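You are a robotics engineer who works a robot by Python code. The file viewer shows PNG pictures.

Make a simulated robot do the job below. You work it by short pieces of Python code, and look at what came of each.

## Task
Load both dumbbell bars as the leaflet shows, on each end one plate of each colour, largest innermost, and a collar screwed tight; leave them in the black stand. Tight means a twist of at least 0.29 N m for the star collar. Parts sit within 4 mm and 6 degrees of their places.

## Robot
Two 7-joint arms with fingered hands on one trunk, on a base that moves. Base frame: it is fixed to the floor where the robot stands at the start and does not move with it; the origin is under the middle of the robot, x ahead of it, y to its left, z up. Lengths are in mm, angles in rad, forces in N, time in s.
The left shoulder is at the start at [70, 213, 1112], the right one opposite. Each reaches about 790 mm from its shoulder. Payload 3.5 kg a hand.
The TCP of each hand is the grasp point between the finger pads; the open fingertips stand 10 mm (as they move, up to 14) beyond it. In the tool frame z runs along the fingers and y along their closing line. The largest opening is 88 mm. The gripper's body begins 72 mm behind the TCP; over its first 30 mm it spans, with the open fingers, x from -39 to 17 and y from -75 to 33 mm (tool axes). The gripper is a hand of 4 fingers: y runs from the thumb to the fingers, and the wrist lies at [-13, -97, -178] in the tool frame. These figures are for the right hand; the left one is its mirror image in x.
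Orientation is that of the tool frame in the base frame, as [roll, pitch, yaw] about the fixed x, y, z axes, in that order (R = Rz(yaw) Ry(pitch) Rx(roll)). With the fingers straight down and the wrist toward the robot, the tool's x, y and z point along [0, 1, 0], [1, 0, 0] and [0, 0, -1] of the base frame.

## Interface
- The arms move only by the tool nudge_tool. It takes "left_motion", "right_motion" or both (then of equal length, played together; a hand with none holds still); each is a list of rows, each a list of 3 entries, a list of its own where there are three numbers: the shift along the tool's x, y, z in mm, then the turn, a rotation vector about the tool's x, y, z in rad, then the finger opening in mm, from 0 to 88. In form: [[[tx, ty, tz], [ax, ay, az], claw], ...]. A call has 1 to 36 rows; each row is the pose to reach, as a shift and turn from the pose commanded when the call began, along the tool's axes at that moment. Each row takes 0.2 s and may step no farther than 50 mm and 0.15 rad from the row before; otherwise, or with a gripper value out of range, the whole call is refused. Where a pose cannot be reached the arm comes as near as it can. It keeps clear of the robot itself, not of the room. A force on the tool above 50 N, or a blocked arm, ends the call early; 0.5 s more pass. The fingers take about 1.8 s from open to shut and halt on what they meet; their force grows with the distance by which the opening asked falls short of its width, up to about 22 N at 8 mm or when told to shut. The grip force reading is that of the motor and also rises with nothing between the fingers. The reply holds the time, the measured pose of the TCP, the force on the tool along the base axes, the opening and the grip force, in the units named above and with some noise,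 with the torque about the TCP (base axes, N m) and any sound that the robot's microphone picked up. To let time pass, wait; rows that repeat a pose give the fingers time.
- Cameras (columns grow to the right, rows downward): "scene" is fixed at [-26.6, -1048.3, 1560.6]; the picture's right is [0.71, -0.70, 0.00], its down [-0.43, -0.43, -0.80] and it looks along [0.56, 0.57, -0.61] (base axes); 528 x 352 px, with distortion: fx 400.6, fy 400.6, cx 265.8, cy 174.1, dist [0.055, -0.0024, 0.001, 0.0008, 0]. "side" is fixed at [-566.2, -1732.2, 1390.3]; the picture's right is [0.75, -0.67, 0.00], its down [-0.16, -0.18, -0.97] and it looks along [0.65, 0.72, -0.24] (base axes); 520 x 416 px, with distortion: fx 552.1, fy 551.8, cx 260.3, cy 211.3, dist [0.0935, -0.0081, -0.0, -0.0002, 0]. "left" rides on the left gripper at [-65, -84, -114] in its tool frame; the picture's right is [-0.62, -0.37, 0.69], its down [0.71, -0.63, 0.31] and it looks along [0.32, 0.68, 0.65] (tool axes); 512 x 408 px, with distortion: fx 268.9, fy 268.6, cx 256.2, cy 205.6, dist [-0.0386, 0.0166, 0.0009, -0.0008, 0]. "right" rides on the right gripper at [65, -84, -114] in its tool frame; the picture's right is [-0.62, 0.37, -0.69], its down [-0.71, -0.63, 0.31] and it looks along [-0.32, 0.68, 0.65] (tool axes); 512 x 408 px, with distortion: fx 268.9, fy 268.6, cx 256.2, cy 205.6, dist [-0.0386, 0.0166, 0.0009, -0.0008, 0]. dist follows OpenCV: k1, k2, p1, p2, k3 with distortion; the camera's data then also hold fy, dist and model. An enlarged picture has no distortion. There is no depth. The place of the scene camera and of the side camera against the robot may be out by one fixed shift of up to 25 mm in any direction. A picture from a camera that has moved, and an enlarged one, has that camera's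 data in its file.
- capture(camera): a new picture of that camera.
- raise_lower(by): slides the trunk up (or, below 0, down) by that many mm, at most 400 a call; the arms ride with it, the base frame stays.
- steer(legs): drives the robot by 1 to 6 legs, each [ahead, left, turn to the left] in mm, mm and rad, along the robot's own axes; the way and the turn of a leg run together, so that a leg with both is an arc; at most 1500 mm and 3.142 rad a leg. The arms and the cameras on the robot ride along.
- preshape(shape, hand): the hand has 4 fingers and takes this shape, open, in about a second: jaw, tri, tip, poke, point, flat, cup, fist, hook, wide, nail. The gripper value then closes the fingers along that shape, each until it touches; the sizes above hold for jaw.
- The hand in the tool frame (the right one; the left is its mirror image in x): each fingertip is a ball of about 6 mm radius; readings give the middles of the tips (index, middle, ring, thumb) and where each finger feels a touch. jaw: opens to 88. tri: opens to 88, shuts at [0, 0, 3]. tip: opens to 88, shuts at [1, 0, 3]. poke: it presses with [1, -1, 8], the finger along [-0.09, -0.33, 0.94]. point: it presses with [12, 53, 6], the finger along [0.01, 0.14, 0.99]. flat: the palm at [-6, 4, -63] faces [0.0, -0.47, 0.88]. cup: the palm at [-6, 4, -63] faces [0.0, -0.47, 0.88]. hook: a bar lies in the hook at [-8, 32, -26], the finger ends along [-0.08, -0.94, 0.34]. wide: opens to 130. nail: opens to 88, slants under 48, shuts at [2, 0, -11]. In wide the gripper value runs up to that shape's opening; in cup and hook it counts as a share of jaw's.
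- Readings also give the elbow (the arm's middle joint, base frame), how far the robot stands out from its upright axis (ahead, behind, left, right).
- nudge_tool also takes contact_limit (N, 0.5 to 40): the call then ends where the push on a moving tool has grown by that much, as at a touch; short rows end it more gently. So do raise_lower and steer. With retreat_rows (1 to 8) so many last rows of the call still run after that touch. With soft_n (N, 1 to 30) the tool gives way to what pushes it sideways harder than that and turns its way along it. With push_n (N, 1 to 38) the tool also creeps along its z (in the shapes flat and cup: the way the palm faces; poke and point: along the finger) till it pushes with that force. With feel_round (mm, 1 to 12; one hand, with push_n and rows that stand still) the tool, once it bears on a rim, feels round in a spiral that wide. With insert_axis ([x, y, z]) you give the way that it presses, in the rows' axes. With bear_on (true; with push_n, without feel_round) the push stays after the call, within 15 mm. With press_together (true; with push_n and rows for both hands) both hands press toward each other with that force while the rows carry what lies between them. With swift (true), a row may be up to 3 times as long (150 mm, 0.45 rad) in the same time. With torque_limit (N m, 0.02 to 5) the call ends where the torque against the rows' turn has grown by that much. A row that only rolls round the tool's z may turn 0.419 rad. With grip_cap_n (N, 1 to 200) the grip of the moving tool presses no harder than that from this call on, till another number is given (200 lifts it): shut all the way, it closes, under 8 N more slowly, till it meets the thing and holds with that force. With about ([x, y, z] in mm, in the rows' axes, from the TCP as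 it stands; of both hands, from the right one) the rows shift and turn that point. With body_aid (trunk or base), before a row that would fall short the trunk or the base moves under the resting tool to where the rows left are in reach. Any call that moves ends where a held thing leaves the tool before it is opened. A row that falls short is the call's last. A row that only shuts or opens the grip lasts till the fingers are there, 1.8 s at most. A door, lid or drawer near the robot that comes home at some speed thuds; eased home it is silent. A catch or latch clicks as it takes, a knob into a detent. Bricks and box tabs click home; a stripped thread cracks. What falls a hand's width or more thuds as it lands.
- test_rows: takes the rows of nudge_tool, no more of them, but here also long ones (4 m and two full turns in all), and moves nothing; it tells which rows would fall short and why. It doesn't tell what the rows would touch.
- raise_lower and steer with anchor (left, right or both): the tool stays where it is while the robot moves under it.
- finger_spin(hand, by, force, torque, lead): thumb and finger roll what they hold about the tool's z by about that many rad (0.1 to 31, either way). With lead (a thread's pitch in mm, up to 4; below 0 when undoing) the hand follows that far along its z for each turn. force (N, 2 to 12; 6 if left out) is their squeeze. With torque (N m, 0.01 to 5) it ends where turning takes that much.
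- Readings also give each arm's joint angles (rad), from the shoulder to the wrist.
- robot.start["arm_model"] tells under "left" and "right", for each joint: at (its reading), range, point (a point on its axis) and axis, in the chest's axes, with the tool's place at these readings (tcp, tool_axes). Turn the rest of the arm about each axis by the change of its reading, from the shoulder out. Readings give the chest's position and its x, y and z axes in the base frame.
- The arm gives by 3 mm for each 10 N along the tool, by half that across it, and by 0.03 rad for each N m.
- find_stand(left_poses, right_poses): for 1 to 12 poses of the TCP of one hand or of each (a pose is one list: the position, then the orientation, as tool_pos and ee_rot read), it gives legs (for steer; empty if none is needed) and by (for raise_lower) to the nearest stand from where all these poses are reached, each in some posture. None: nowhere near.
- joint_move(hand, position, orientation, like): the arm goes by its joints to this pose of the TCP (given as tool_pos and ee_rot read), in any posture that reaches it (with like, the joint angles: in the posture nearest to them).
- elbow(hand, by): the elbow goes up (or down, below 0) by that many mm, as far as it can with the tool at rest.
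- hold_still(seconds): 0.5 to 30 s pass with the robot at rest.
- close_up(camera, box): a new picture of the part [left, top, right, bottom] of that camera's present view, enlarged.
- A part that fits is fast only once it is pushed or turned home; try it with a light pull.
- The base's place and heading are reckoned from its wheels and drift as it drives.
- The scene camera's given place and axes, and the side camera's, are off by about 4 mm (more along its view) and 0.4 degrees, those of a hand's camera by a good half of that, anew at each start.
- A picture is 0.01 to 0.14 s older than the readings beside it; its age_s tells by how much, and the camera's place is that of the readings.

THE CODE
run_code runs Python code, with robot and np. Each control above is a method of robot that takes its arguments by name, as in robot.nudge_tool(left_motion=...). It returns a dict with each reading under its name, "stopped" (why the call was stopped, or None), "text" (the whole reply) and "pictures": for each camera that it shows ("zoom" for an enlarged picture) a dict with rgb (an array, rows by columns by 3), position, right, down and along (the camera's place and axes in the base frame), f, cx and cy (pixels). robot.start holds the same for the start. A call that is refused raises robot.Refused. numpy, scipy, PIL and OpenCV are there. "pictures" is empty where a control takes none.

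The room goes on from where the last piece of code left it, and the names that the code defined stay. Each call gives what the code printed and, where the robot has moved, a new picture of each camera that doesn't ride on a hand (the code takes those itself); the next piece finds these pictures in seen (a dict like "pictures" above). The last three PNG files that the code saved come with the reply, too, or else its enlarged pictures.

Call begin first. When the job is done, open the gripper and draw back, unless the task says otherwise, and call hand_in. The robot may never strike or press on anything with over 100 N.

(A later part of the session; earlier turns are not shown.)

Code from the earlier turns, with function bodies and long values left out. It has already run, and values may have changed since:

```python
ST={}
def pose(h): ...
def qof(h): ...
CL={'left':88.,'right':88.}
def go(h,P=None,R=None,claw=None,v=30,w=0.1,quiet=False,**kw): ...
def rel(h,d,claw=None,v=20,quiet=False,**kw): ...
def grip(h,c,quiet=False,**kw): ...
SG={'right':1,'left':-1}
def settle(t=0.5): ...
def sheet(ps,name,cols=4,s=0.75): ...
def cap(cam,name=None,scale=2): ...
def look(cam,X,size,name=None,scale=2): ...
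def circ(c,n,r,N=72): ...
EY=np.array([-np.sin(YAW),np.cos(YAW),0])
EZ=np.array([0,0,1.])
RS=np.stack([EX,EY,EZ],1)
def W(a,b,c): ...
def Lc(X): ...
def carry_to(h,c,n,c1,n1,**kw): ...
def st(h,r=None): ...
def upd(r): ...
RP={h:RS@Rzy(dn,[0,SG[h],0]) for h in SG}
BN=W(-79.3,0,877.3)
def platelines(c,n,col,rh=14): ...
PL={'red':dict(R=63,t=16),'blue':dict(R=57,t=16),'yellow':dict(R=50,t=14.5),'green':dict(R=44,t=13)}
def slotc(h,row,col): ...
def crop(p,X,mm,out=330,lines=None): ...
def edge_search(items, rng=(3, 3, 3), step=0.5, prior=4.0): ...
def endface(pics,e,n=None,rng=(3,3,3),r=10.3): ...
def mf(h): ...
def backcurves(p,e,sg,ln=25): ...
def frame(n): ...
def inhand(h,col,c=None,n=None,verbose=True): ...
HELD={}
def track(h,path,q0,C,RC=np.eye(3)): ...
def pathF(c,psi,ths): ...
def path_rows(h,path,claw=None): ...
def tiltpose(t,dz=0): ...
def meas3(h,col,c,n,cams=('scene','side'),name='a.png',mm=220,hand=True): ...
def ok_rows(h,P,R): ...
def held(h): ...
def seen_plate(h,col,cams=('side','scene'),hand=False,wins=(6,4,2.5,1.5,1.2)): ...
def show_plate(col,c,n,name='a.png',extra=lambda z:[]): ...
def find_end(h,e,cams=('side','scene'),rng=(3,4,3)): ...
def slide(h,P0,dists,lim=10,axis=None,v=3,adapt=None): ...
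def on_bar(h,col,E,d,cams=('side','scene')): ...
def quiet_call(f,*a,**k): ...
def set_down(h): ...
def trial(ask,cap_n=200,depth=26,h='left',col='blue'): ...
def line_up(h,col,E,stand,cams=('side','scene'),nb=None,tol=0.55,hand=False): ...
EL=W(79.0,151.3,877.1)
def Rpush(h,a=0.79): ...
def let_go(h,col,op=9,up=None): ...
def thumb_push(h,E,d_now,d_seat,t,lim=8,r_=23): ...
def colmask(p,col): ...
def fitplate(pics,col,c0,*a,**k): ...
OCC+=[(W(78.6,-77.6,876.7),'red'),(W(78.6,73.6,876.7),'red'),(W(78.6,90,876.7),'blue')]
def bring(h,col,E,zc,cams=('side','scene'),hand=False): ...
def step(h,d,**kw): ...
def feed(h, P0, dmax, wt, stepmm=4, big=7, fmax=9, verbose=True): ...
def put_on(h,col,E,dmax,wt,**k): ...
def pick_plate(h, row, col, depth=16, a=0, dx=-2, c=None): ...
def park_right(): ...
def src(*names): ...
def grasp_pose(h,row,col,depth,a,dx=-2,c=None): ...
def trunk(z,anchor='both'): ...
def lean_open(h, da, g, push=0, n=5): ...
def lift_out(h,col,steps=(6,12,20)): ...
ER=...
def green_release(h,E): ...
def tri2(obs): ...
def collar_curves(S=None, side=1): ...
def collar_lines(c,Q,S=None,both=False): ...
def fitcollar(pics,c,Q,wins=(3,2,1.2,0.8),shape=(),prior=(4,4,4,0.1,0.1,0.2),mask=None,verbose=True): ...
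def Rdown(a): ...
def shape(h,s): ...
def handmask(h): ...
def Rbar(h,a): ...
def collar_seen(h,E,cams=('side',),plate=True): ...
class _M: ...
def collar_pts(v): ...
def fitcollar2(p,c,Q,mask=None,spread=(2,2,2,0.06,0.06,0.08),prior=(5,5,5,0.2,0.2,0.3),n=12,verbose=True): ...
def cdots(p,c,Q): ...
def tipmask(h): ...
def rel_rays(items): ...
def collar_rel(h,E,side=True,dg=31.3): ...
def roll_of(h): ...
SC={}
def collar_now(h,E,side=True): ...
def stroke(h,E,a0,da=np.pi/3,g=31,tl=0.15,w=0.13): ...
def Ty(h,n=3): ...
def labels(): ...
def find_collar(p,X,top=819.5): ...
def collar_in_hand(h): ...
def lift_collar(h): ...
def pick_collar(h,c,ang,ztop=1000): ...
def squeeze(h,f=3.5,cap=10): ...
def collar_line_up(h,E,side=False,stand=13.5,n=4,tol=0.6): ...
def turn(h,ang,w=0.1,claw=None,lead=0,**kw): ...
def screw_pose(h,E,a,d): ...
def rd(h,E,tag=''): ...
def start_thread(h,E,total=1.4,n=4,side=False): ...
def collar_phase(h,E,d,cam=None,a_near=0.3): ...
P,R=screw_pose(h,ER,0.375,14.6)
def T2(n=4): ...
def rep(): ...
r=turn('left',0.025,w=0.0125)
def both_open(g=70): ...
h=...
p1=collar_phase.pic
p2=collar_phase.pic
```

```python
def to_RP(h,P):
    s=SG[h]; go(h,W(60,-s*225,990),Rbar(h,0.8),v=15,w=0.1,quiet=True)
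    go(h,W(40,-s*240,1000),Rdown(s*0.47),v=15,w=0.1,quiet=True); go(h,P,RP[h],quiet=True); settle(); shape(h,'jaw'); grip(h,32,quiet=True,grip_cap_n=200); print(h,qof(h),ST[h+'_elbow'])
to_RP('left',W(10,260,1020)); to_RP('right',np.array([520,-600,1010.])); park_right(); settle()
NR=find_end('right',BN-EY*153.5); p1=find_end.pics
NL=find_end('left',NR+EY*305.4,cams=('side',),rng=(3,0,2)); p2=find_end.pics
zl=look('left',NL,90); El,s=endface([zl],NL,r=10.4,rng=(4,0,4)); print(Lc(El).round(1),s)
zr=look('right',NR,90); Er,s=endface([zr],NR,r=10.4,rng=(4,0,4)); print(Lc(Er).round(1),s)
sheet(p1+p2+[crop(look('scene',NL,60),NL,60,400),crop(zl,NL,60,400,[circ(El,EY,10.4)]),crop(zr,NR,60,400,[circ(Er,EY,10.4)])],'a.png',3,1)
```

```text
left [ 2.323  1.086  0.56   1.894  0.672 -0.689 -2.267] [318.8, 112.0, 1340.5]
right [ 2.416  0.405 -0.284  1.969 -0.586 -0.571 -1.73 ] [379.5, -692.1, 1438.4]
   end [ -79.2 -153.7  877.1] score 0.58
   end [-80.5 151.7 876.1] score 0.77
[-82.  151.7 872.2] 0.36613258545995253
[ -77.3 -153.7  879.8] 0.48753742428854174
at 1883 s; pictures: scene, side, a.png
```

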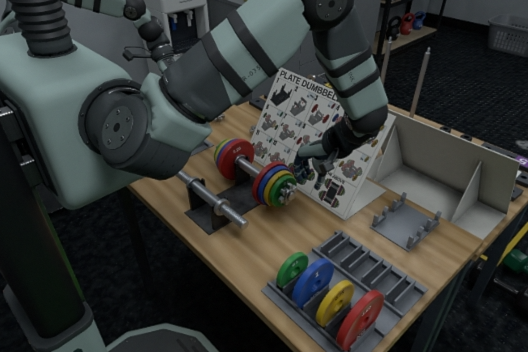

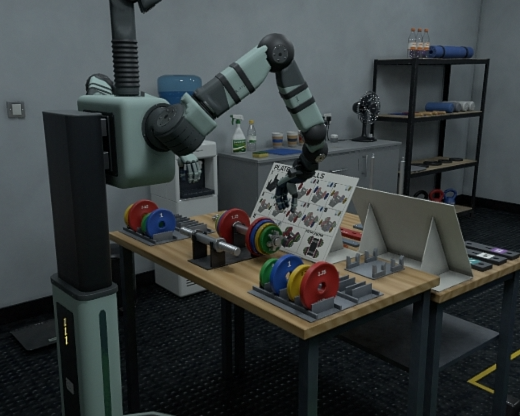

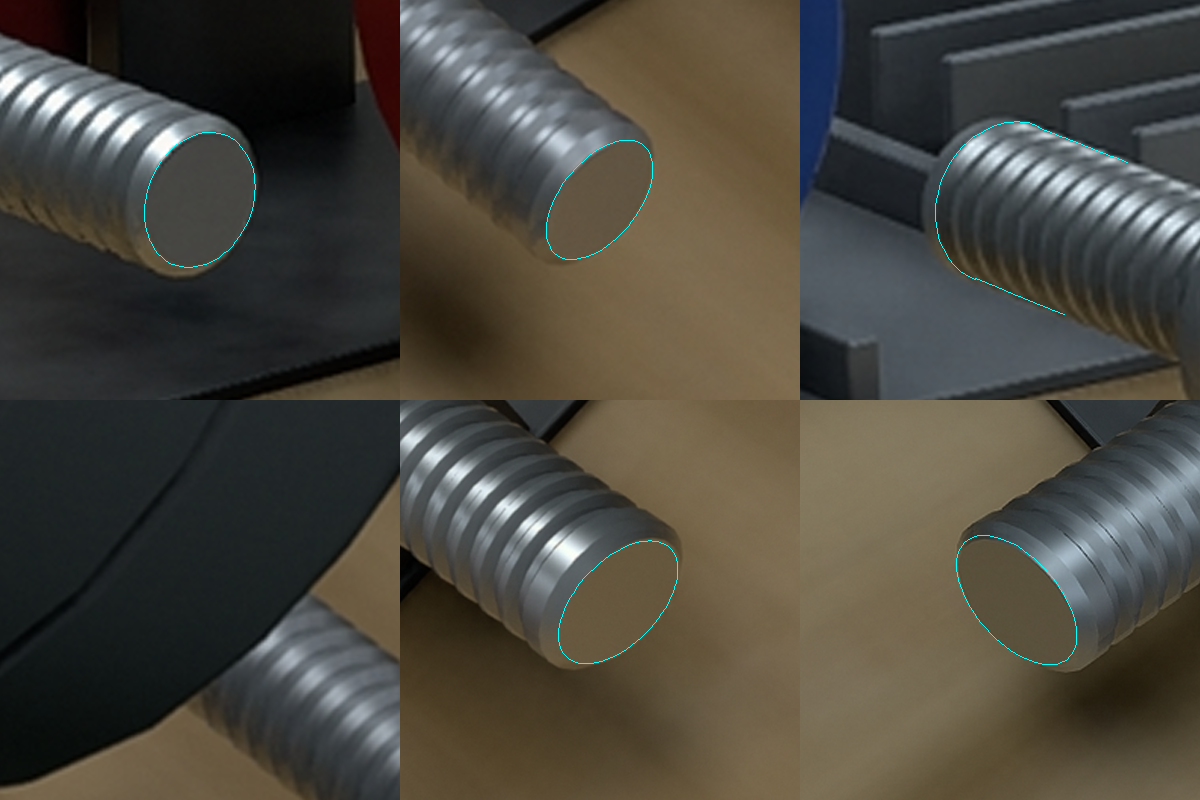

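```python
NL=W(-80.8,151.7,876.7)
for h,E in (('right',NR),('left',NL)):
    G,R=grasp_pose(h,'near','red',32,0); s=SG[h]
    print(h,ok_rows(h,G,R),ok_rows(h,G+EZ*125,R),ok_rows(h,E+EZ*34-s*EY*30,R),ok_rows(h,E+EZ*34+s*EY*78,R),ok_rows(h,E+EZ*34+s*EY*10,Rpush(h)))
h='right'; G,R=grasp_pose(h,'near','red',32,0)
go(h,[G[0],G[1],1000],R,claw=32,quiet=True); settle()
c=slotc(h,'near','red'); zz=[look('side',c,190),look('scene',c,190),cap(h)]
sheet([crop(z,c,190,400,platelines(c,EY,'red')) for z in zz],'a.png',3,1)
```

```text
right True True True True True
left True True True True True
at 1887 s; pictures: scene, side, a.png
```

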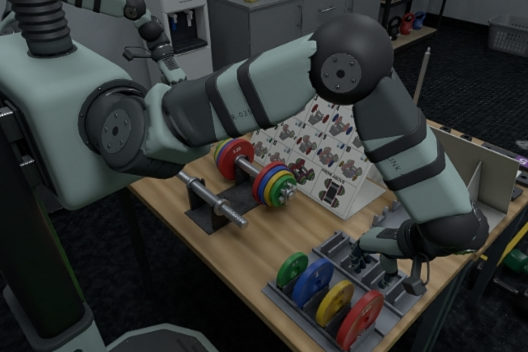

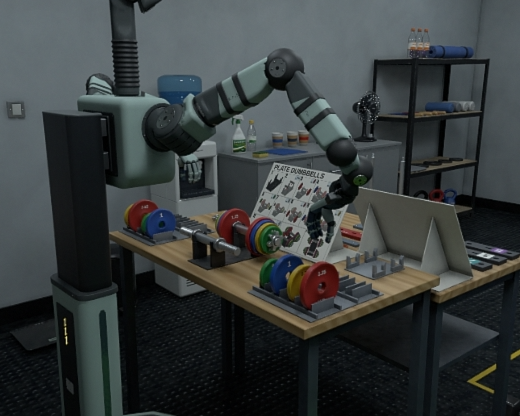

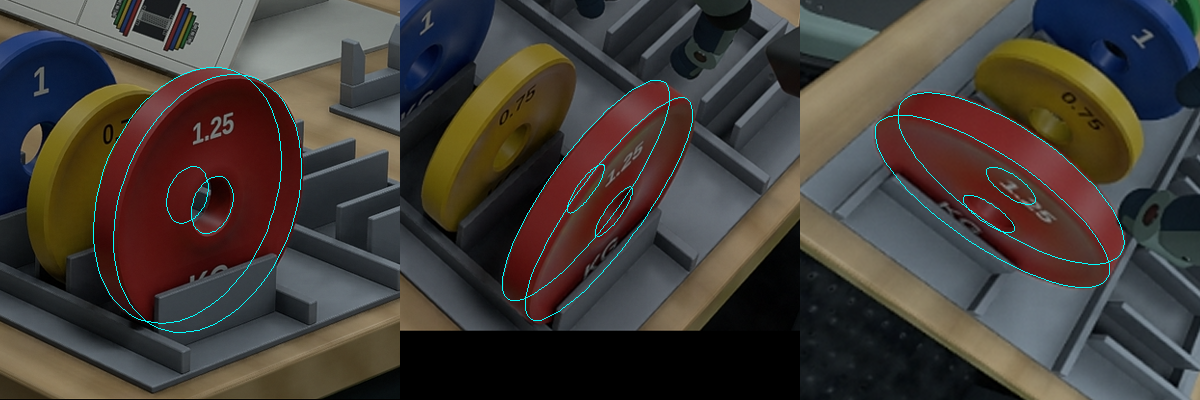

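```python
h='right'
ok=pick_plate(h,'near','red',32); print(ok); st(h)
if ok: lift_out(h,'red',steps=(6,8))
```

```text
touch [[1.6, 4.7, 3.0], [-8.8, 4.3, 4.5], [-22.5, 4.8, 0.1], [0.0, -10.9, 1.5]] g 21.7 F [0.  1.7 0. ]
   in hand [-2.9 -1.8 33.9] [ 0.004  1.    -0.005]
True
r P [ 405.6 -832.8  903.5] loc [ -76.5 -486.   903.5] z [-0.004 -0.005 -1.   ] y [ 0.004  1.    -0.005] F [-1.2  2.   0.4] T [0.03 0.01 0.1 ] gap 7.4 g 21.7 
    [ -0.2   0.8 -10.9] 6.8 [2.9, -9.4, -23.2, 0.0]
    [  0.1   0.3 -12.3] 6.1 [5.9, -7.4, -23.2, 0.0]
red    loc [ -74.1 -487.9  880.4] n [0.02  1.    0.005] R 63.0 t 16.5 N [132] med 0.12
   in hand [-1.5 -2.8 37.4] [-0.018  1.    -0.005]
at 1901 s; pictures: scene, side, a.png
```

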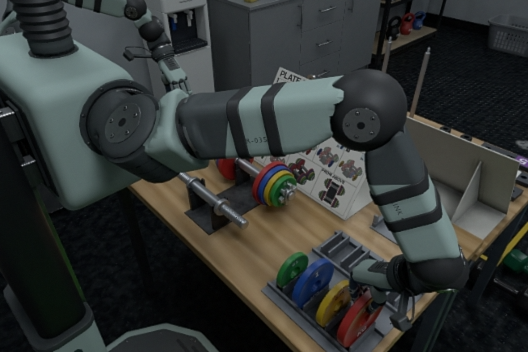

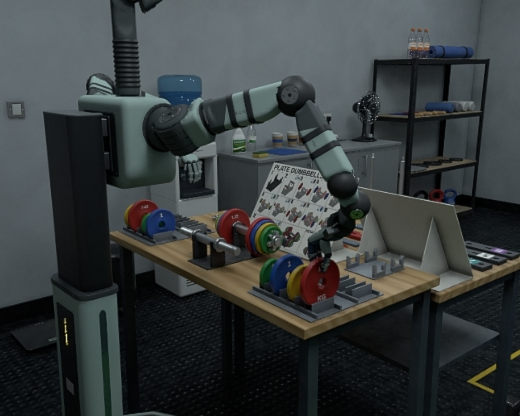

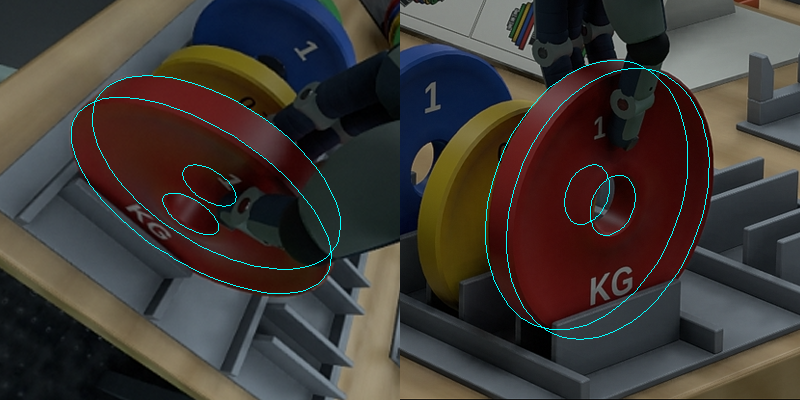

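```python
def bring_low(h,col,E,cams=('side','scene'),hand=True,around=True,v=12):
    s=SG[h]; c,n=held(h); lc=Lc(c); le=Lc(E); z=839+10+PL[col]['R']; xf=-17+PL[col]['R']+14
    pts=[W(lc[0],lc[1],z)]+([W(xf,lc[1],z),W(xf,-s*240,z)] if around else [])+[W(le[0],-s*228,z)]
    for i,p in enumerate(pts):
        c,n=held(h); carry_to(h,c,n,p,n,v=7 if i==0 else v,quiet=True); settle(); c,n=inhand(h,col)
        if PL[col]['R']-HELD[h][0][2]+3<7: print('SLIPPING'); return False
    carry_to(h,c,n,E-s*EY*30,n+(EY-n)*0.7,v=9,w=0.03,quiet=True); settle(0.8); c,n=inhand(h,col)
    return line_up(h,col,E,PL[col]['t']/2+8,cams,hand=hand,tol=0.7)
h='right'; ok=bring_low(h,'red',NR); print(ok)
c,n=held(h); show_plate('red',c,n,extra=lambda z:[circ(NR,EY,10.4)])
```

```text
t 1903.3 in hand [ 0.6 -5.  39.5] [-0.116  0.992  0.049] N 157 gap 6.0 tips x [7.0, -8.6, -23.4, 1.6]
   t 1907.9 in hand [-0.1 -5.6 37.9] [-0.099  0.994  0.053] N 155 gap 6.0 tips x [7.0, -8.6, -23.4, 0.6]
   t 1914.8 in hand [ 0.4 -3.8 40.3] [-0.121  0.992  0.04 ] N 158 gap 4.7 tips x [6.3, -11.0, -23.4, 0.6]
   t 1918.8 in hand [-0.9 -4.6 40.4] [-0.108  0.994  0.034] N 162 gap 5.0 tips x [6.3, -9.9, -23.3, -1.1]
   t 1921.9 in hand [-2.6 -5.6 39.5] [-0.173  0.984  0.04 ] N 162 gap 4.8 tips x [1.3, -8.6, -23.6, -1.1]
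   seen [ -80.1 -185.1  876.9] [ 0.109  0.994 -0.016] [151, 156, 162] in hand [-2.3 -5.4 40.8]
   seen [ -77.4 -170.1  876.8] [-0.001  1.    -0.015] [157, 152, 163] in hand [-2.5 -5.7 39.8]
   seen [ -79.2 -170.3  877.7] [-0.019  1.    -0.009] [157, 153, 163] in hand [-2.5 -5.7 41.2]
True
at 1926 s; pictures: scene, side, a.png
```

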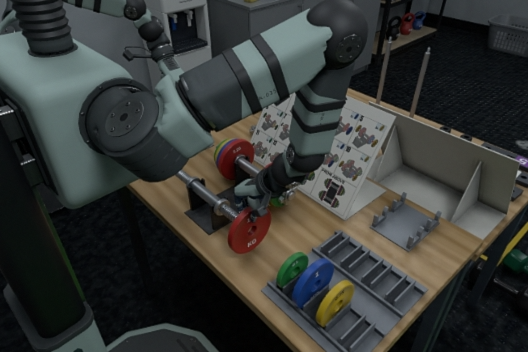

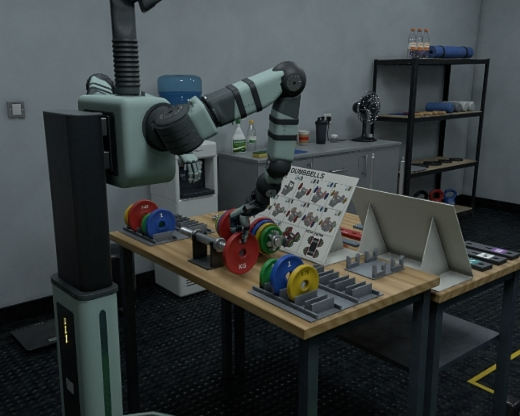

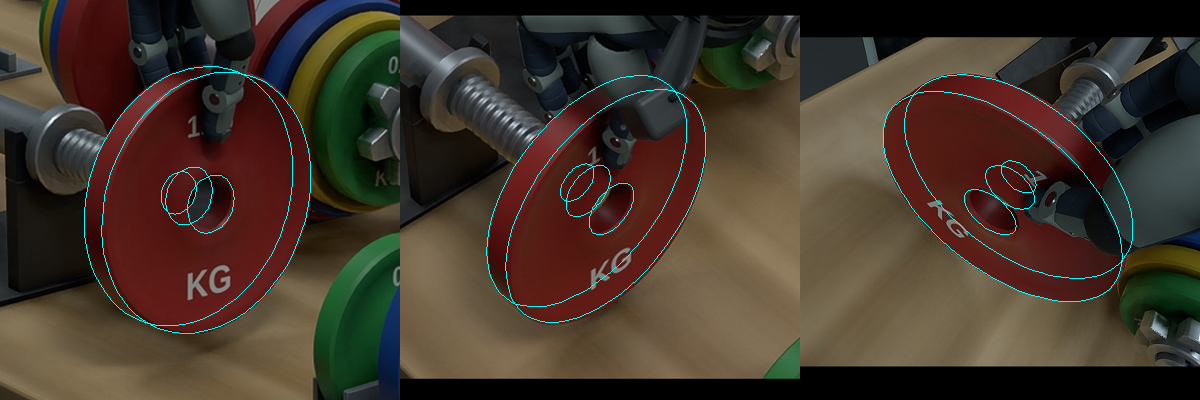

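```python
h='right'
ok=put_on(h,'red',NR,78,12.3); print(ok)
c,n=seen_plate(h,'red',hand=True); show_plate('red',c,n); print('d',(c-NR)@EY*SG[h], mf(h))
```

```text
feed -17:-0.3,-0.2,-1.8 | -12:0.2,-0.2,-1.5 | -7:0.5,0.1,-1.5 | -4:-0.1,0.1,-1.8 | -0:0.5,-0.2,-1.0 | 5:-0.3,0.3,1.2 | 9:0.7,-0.2,-0.1 | 16:0.9,0.6,1.9 | 21:0.2,0.1,2.4 | 30:0.2,0.5,0.9 | 36:-0.2,0.7,2.4 | 43:0.4,0.1,0.1 | 51:-0.1,0.1,1.5 | 57:-0.3,1.1,2.5 | 63:0.3,1.3,2.8 | 73:0.6,1.0,2.3 | 78:-0.3,0.0,0.1
True
   seen [-80.3 -76.5 875.7] [ 0.015  1.    -0.013] [153, 146, 148] in hand [-1.4 -6.4 45.8]
d 77.22877072436826 [ -0.309  -0.034 -10.31 ]
at 1949 s; pictures: scene, side, a.png
```

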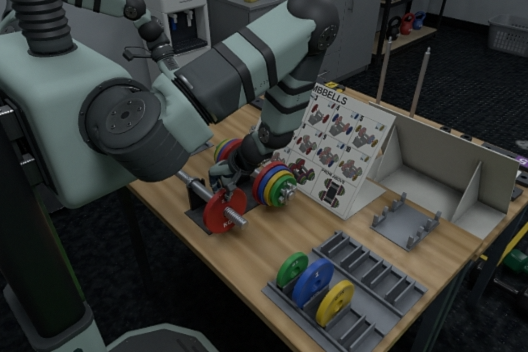

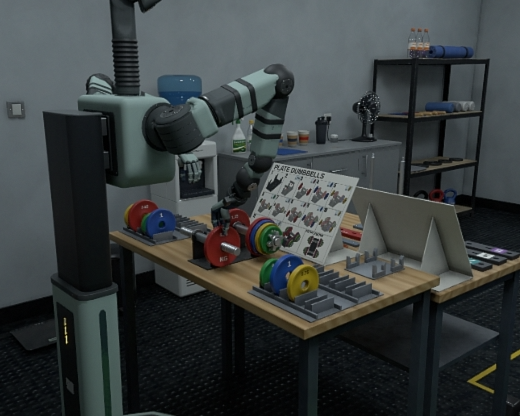

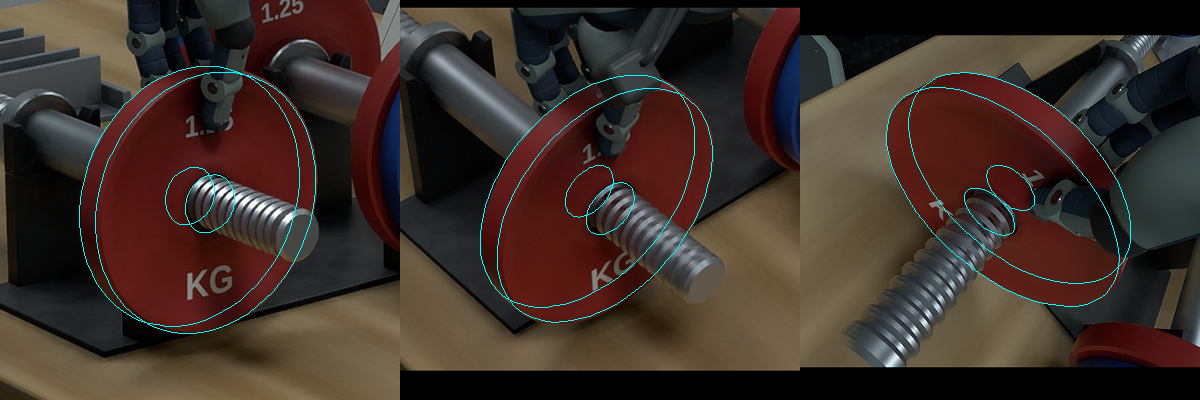

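```python
h='right'
r=step(h,EY*1.5,contact_limit=3); settle(); print(mf(h).round(1))
ok=let_go(h,'red'); print(ok)
rel(h,[0,0,30],v=12,quiet=True); park_right(); settle()
c,n=on_bar(h,'red',NR,77.3); OCC.append((c,'red')); p1=[crop(z,c,190,400,platelines(c,n,'red')) for z in seen_plate.pics]
NR=find_end('right',NR)
e=find_end('left',NL,cams=('side',),rng=(3,0,2))
h='left'; G,R=grasp_pose(h,'near','red',32,0)
go(h,[G[0],G[1],1000],R,claw=32,quiet=True); settle()
c=slotc(h,'near','red'); zz=[look('side',c,190),cap(h)]
sheet(p1+[crop(z,c,190,400,platelines(c,EY,'red')) for z in zz],'a.png',4,1)
```

```text
[ 0.2 -1.4 -8.4]
True
   on bar red [-80.3 -75.9 875.8] [ 0.001  1.    -0.009] [150, 165] from end 77.8
   end [ -79.7 -153.6  876.9] score 0.59
   end [-80.3 151.7 876.1] score 0.78
at 1963 s; pictures: scene, side, a.png
```

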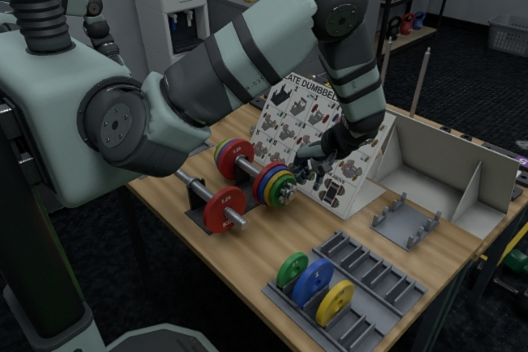

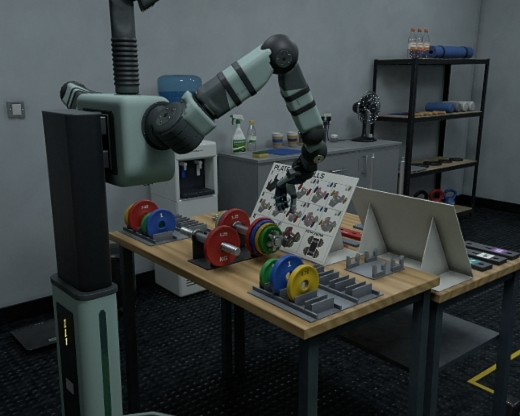

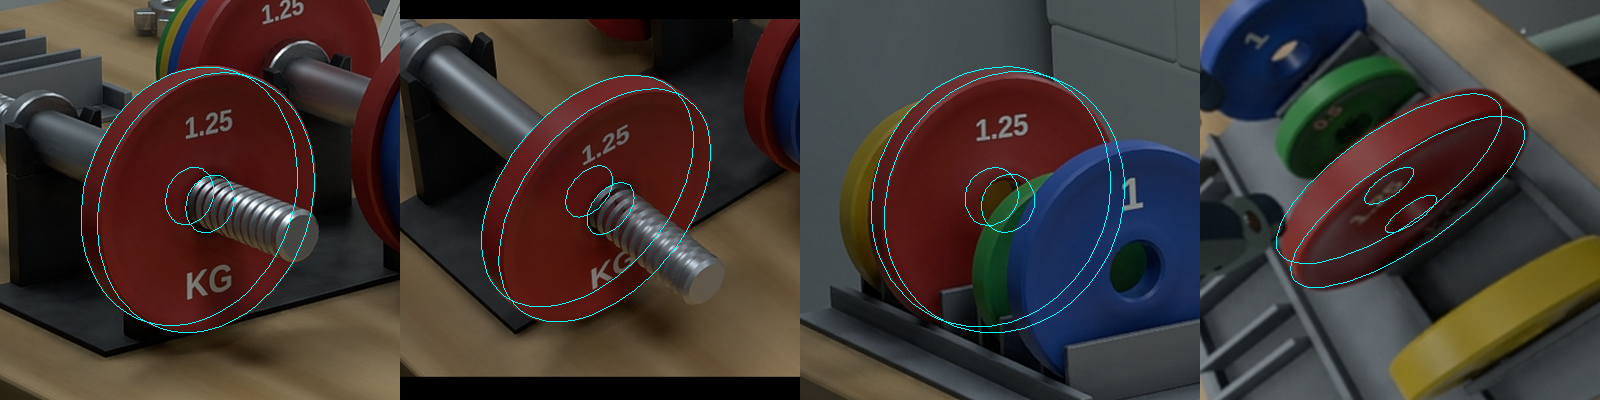

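```python
h='left'
ok=pick_plate(h,'near','red',33); print(ok); st(h)
if ok: lift_out(h,'red',steps=(6,8))
```

```text
touch [[-3.9, 6.0, 4.2], [9.1, 4.5, 3.4], [22.8, 4.8, 0.1], [-0.4, -10.1, 2.6]] g 22.3 F [-0.4 -0.9 -0. ]
   in hand [ 2.6 -2.8 32.4] [ 0.003 -1.     0.003]
True
l P [445.9  80.  902. ] loc [-78.2 427.7 902. ] z [ 0.005  0.003 -1.   ] y [ 0.003 -1.    -0.003] F [-0.4 -0.7  0.8] T [-0.05 -0.04 -0.13] gap 7.7 g 22.3 
    [  0.2  -0.7 -11.2] 6.8 [-10.4, 9.3, 24.2, -1.3]
    [ -0.3  -1.2 -11.8] 6.0 [-4.5, 9.6, 23.6, -1.3]
red    loc [-76.9 432.2 880.8] n [-0.028  0.999 -0.027] R 63.0 t 16.5 N [133] med 0.13
   in hand [ 1.3 -3.1 35.1] [-0.025 -0.999  0.025]
at 1977 s; pictures: scene, side, a.png
```

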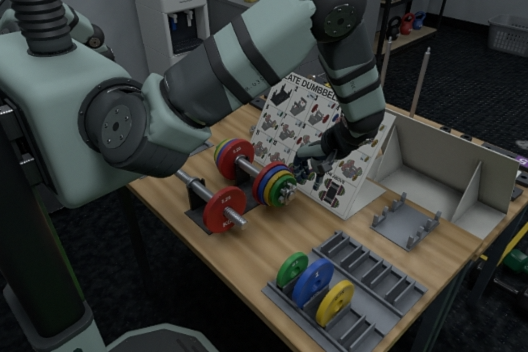

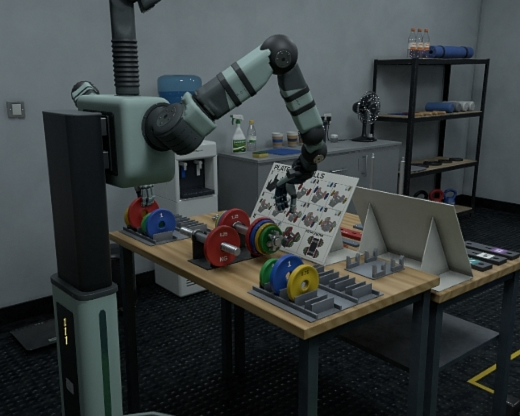

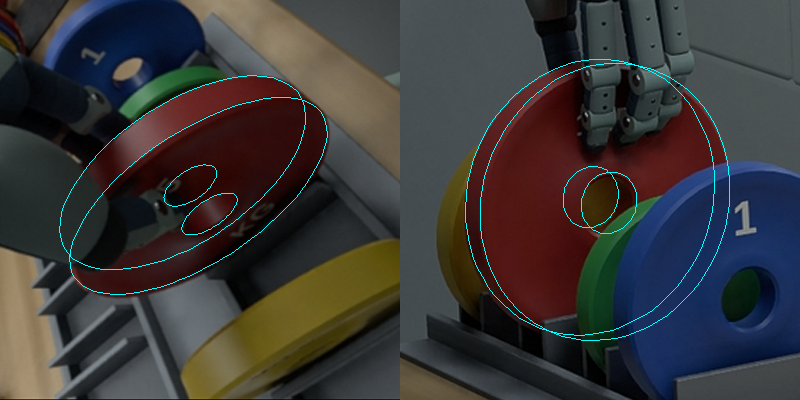

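```python
h='left'; ok=bring_low(h,'red',NL,cams=('side',)); print(ok)
c,n=held(h); show_plate('red',c,n,extra=lambda z:[circ(NL,EY,10.4)])
```

```text
t 1980.0 in hand [-0.1 -5.1 36.2] [-0.105 -0.994 -0.018] N 152 gap 5.5 tips x [-4.1, 9.9, 22.5, -2.2]
   t 1983.9 in hand [-0.5 -2.2 37.8] [-0.075 -0.997 -0.022] N 153 gap 5.4 tips x [-4.1, 9.9, 22.5, 0.0]
   t 1989.4 in hand [-2.  -6.2 36.3] [-0.071 -0.996 -0.055] N 152 gap 5.0 tips x [-7.2, 8.7, 24.4, -0.8]
   t 1993.3 in hand [-1.9 -6.  39.6] [-0.074 -0.996 -0.048] N 154 gap 5.4 tips x [-6.7, 9.9, 24.4, -0.8]
   t 1996.2 in hand [-0.9 -5.2 38. ] [-0.112 -0.993 -0.046] N 152 gap 5.5 tips x [-4.2, 7.4, 24.4, -0.8]
   seen [-80.1 180.9 877.7] [-0.059  0.998  0.014] [144, 153] in hand [-0.4 -5.4 39.2]
   seen [-80.3 169.3 876.3] [-0.05   0.998  0.038] [139, 154] in hand [-0.1 -4.6 38.1]
True
at 1999 s; pictures: scene, side, a.png
```

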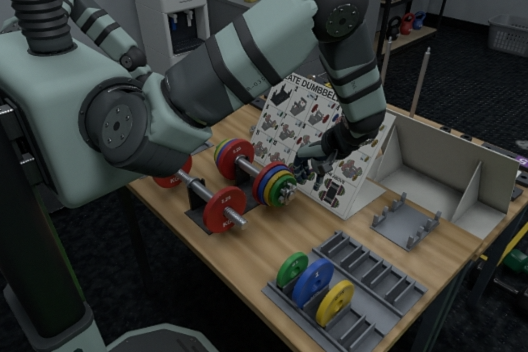

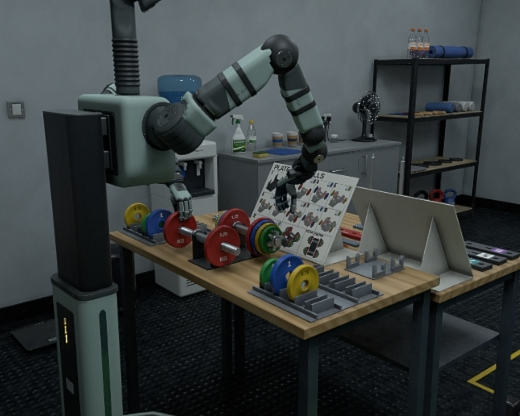

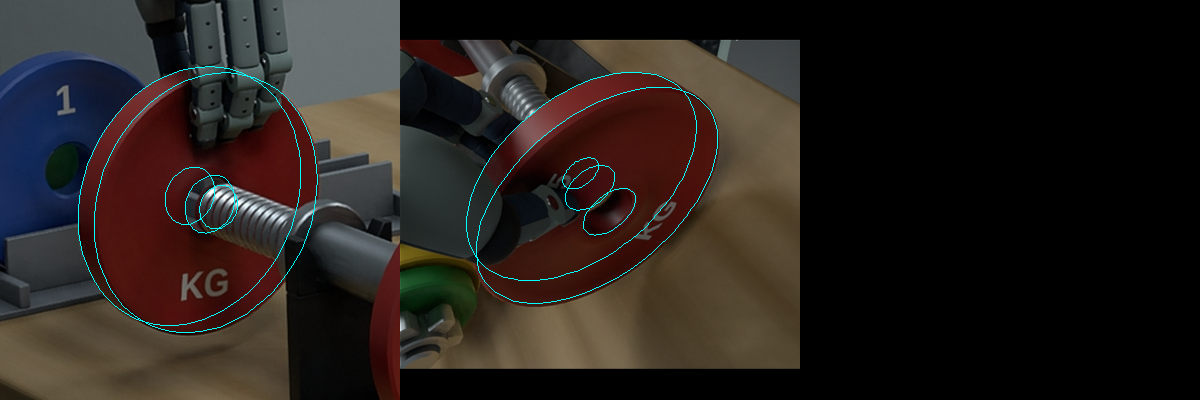

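```python
h='left'
ok=put_on(h,'red',NL,78,12.3); print(ok)
c,n=seen_plate(h,'red',cams=('side',),hand=True); show_plate('red',c,n); print('d',(c-NL)@EY*SG[h], mf(h))
```

```text
feed stuck -18:0.2,0.3,-1.8 | -13:0.1,-0.1,-1.6 | -8:-0.3,-0.0,-2.0 | -7:-0.7,4.2,1.1 | -4:-0.1,7.6,3.1 | -4:-0.6,5.8,2.2 | -2:0.1,0.3,-1.7 | 1:-0.2,0.4,2.3 | 5:-0.1,0.2,-0.4 | 9:-0.4,0.4,2.7 | 17:-0.3,0.8,-0.4 | 25:-1.6,1.0,2.6 | 30:-0.6,0.4,0.5 | 39:-0.7,0.6,2.2 | 46:-1.1,0.7,2.7 | 52:-1.2,1.4,2.6 | 60:-0.4,0.0,3.8 | 68:-1.3,0.5,2.0 | 74:-0.1,1.6,2.6 | 76:-0.1,4.4,3.7 | 76:0.1,5.1,2.4 | 77:0.2,5.4,2.3 | 77:0.1,4.6,-0.2 | 77:0.0,4.6,0.2 | 77:0.1,4.4,0.1 | 78:0.4,6.0,-0.1
False
   seen [-80.7  77.9 876.3] [-0.013  0.998  0.069] [101, 130] in hand [-0.1 -8.5 40.4]
d 73.75122098165866 [  0.374   6.004 -10.51 ]
at 2032 s; pictures: scene, side, a.png
```

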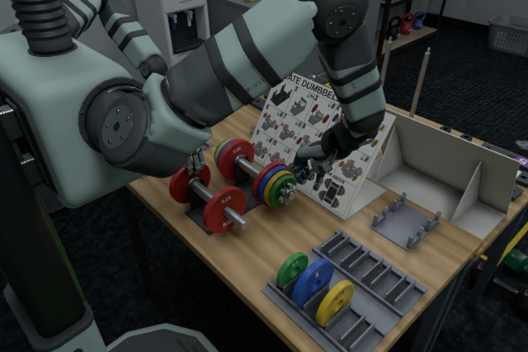

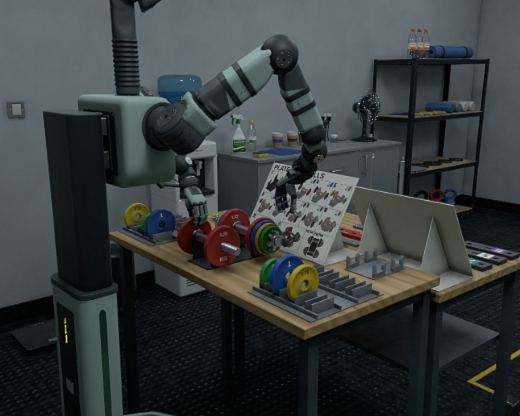

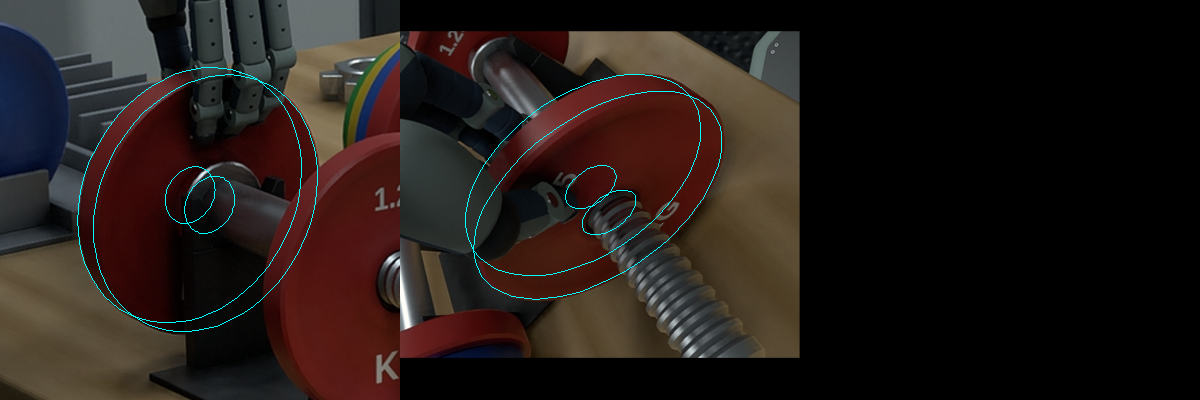

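```python
h='left'
step(h,EY*2); settle(); print(mf(h).round(1))
ok=let_go(h,'red'); print(ok); rel(h,[0,0,30],v=12,quiet=True)
go(h,W(-60,220,1010),RP[h],claw=32,quiet=True); settle()
c,n=on_bar(h,'red',NL,77.3); p1=[crop(z,c,190,400,platelines(c,n,'red')) for z in seen_plate.pics]; OCC.append((c,'red'))
NR=find_end('right',NR)
sheet(p1+find_end.pics,'a.png',4,1)
```

```text
[ -0.2   4.6 -11.2]
True
   on bar red [-81.4  75.3 876.2] [-0.005  1.    -0.004] [106, 131] from end 76.4
   end [ -79.7 -153.8  877.1] score 0.59
at 2041 s; pictures: scene, side, a.png
```

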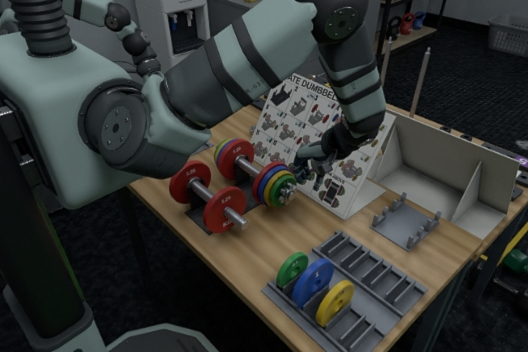

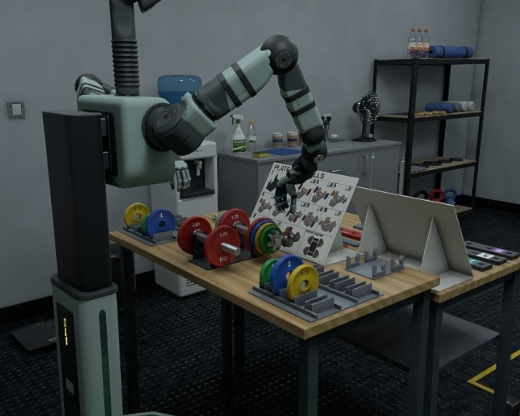

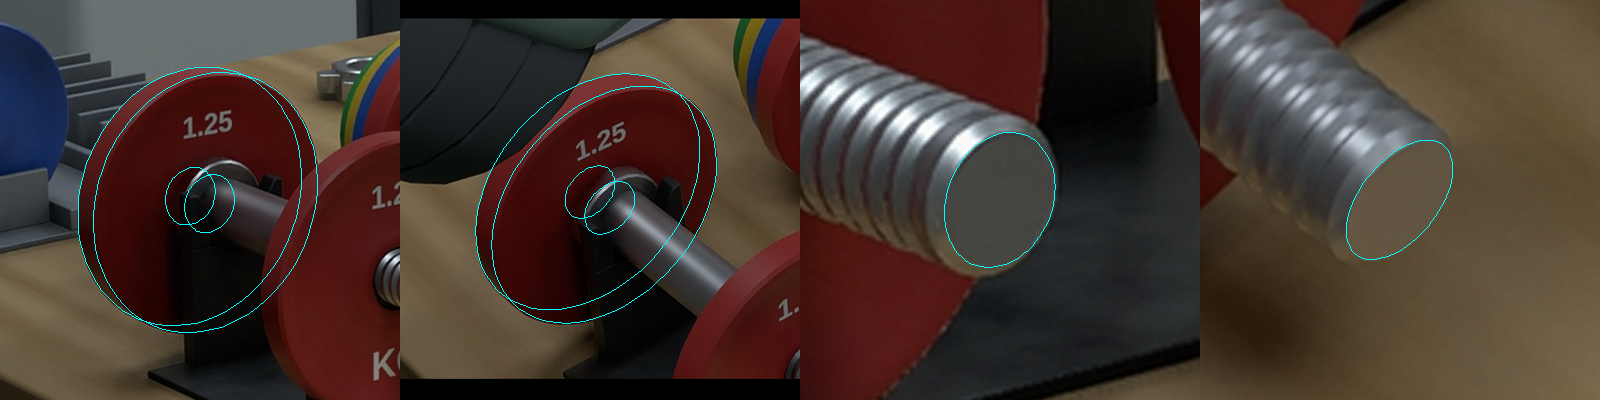

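```python
NL=W(-81.6,152.0,877.4)
h='left'
go(h,W(-75,310,1000),RP[h],claw=32,quiet=True); settle()
ok=pick_plate(h,'near','blue',27); print(ok); st(h)
if ok:
    lift_out(h,'blue',steps=(6,8))
    if 57-HELD[h][0][2]+3>17:
        ok=bring_low(h,'blue',NL,cams=('side',),around=False); print(ok)
        c,n=held(h); show_plate('blue',c,n,'b.png',extra=lambda z:[circ(NL,EY,10.4)])
```

```text
touch [[-6.4, 4.5, 2.5], [10.1, 4.1, 2.7], [24.1, 4.6, -1.0], [-0.3, -11.1, 2.1]] g 21.7 F [-0.2 -0.3  0.1]
   in hand [ 0.5 -2.1 31.7] [-0.003 -1.    -0.006]
True
l P [442.4 -39.  895.3] loc [-76.3 308.6 895.3] z [ 0.008 -0.006 -1.   ] y [-0.003 -1.     0.006] F [-0.3 -0.4 -0.5] T [-0.01  0.02 -0.03] gap 8.0 g 21.7 
    [ -0.   -0.5 -10.1] 7.1 [-5.2, 10.1, 22.7, 0.0]
    [-0.5 -0.2 -9.6] 7.0 [-6.0, 10.1, 22.7, 0.0]
blue   loc [-74.5 311.6 877.2] n [-0.024  1.    -0.016] R 57.0 t 16.0 N [131] med 0.15
   in hand [ 0.5 -1.9 33.6] [-0.027 -1.     0.013]
   t 2059.8 in hand [-0.2 -4.2 34. ] [-0.007 -1.    -0.006] N 150 gap 7.2 tips x [-7.3, 9.3, 22.7, 0.0]
   t 2062.6 in hand [ 0.1 -3.2 33.4] [-0.03  -1.     0.005] N 149 gap 7.4 tips x [-4.1, 9.2, 21.9, -1.2]
   t 2065.3 in hand [-2.1 -3.5 36.5] [-0.094 -0.995 -0.043] N 138 gap 6.0 tips x [-5.9, 9.8, 22.7, -1.2]
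   seen [-82.7 181.6 876.9] [-0.077  0.996  0.049] [73, 134] in hand [-2.2 -3.9 36.5]
   seen [-79.9 171.  874.8] [0.01  1.    0.018] [67, 118] in hand [-1.2 -5.4 36.3]
   seen [-82.1 166.8 878.4] [0.025 1.    0.017] [70, 118] in hand [-1.7 -5.1 35.5]
   seen [-81.2 167.7 877.4] [0.023 1.    0.007] [69, 118] in hand [-0.5 -5.3 36.6]
True
at 2071 s; pictures: scene, side, a.png, b.png
```

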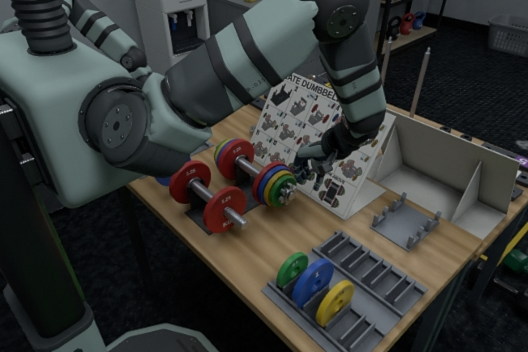

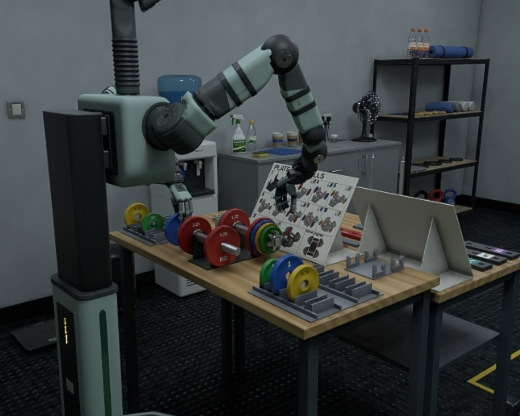

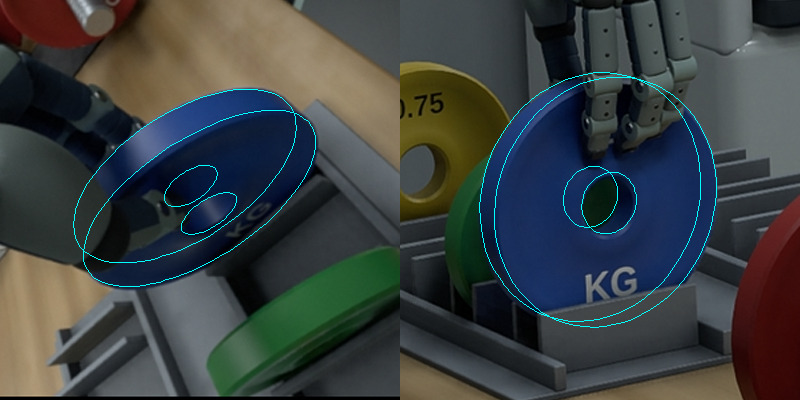

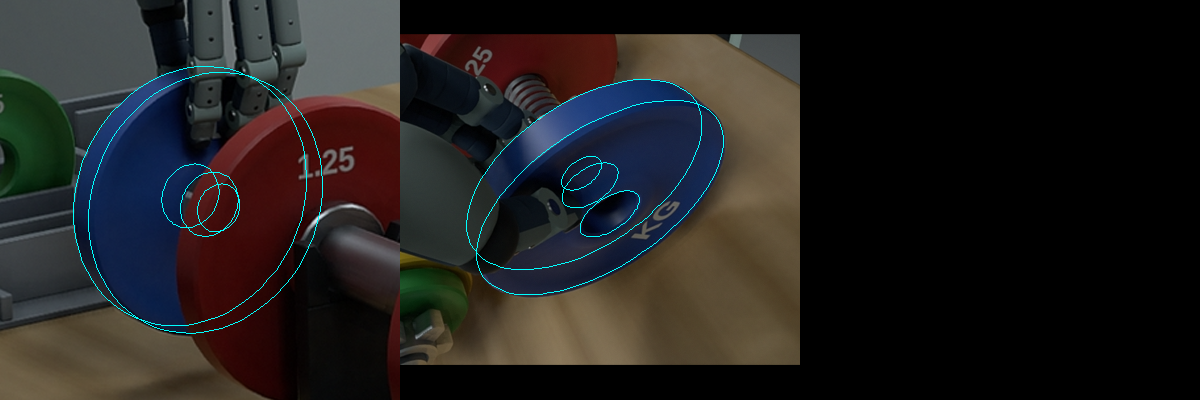

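```python
def finish_plate(h,col,E,dmax,wt,seat,cams,op=9):
    ok=put_on(h,col,E,dmax,wt)
    c,n=seen_plate(h,col,cams=cams,hand=True); show_plate(col,c,n,'b.png'); d=(c-E)@EY*SG[h]; print('   d %.1f'%d,mf(h).round(1))
    if not ok or d<dmax-4.5: return False
    if col=='green': ok=green_release(h,E)
    else: ok=let_go(h,col,op=op)
    if not ok: return False
    p=cap(h); c1,n1,_,_=fitplate([p],col,c,EY,verbose=False); print('   after release',Lc(c1).round(1),(RS.T@n1).round(3))
    pics=[crop(p,c1,170,400,platelines(c1,n1,col))]
    if abs((c1-c)@EY)>6: sheet(pics,'a.png',1,1); return False
    ok=thumb_push(h,E,d,seat,PL[col]['t'],r_=24)
    if ok: OCC.append((E+SG[h]*EY*seat-EZ*0.5,col))
    sheet(pics+[crop(look(cam,E,200),E+SG[h]*EY*40,200,400) for cam in ('side','scene')],'a.png',3,1); return ok
print(finish_plate('left','blue',NL,20,9.8,60.9,('side',)))
```

```text
feed -16:0.1,-0.3,-1.6 | -11:0.2,-0.2,-1.5 | -7:0.1,1.1,-1.0 | -3:0.5,-0.8,3.3 | 0:0.2,0.9,1.0 | 4:0.5,-0.1,-0.1 | 8:-0.1,-0.0,-1.6 | 16:0.5,-0.3,-1.6 | 20:-0.4,-0.2,-0.1
   seen [-80.9 131.7 877.1] [-0.004  1.     0.006] [62, 122] in hand [-0.2 -4.5 35.6]
   d 20.3 [-0.4 -0.2 -8.4]
   after release [-80.7 128.5 872.2] [-0.009  1.     0.016]
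   push: tip d 36.2 (seat 45.9) r 24.2 F [ 0.1  3.  -1.7]  [None, None, None, [0.2, -44.7, 5.7]]
   push: tip d 46.8 (seat 45.9) r 26.4 F [-0.3  6.4 -0.2] stopped [None, None, None, [-0.4, -46.7, 4.5]]
True
at 2106 s; pictures: scene, side, b.png, a.png
```

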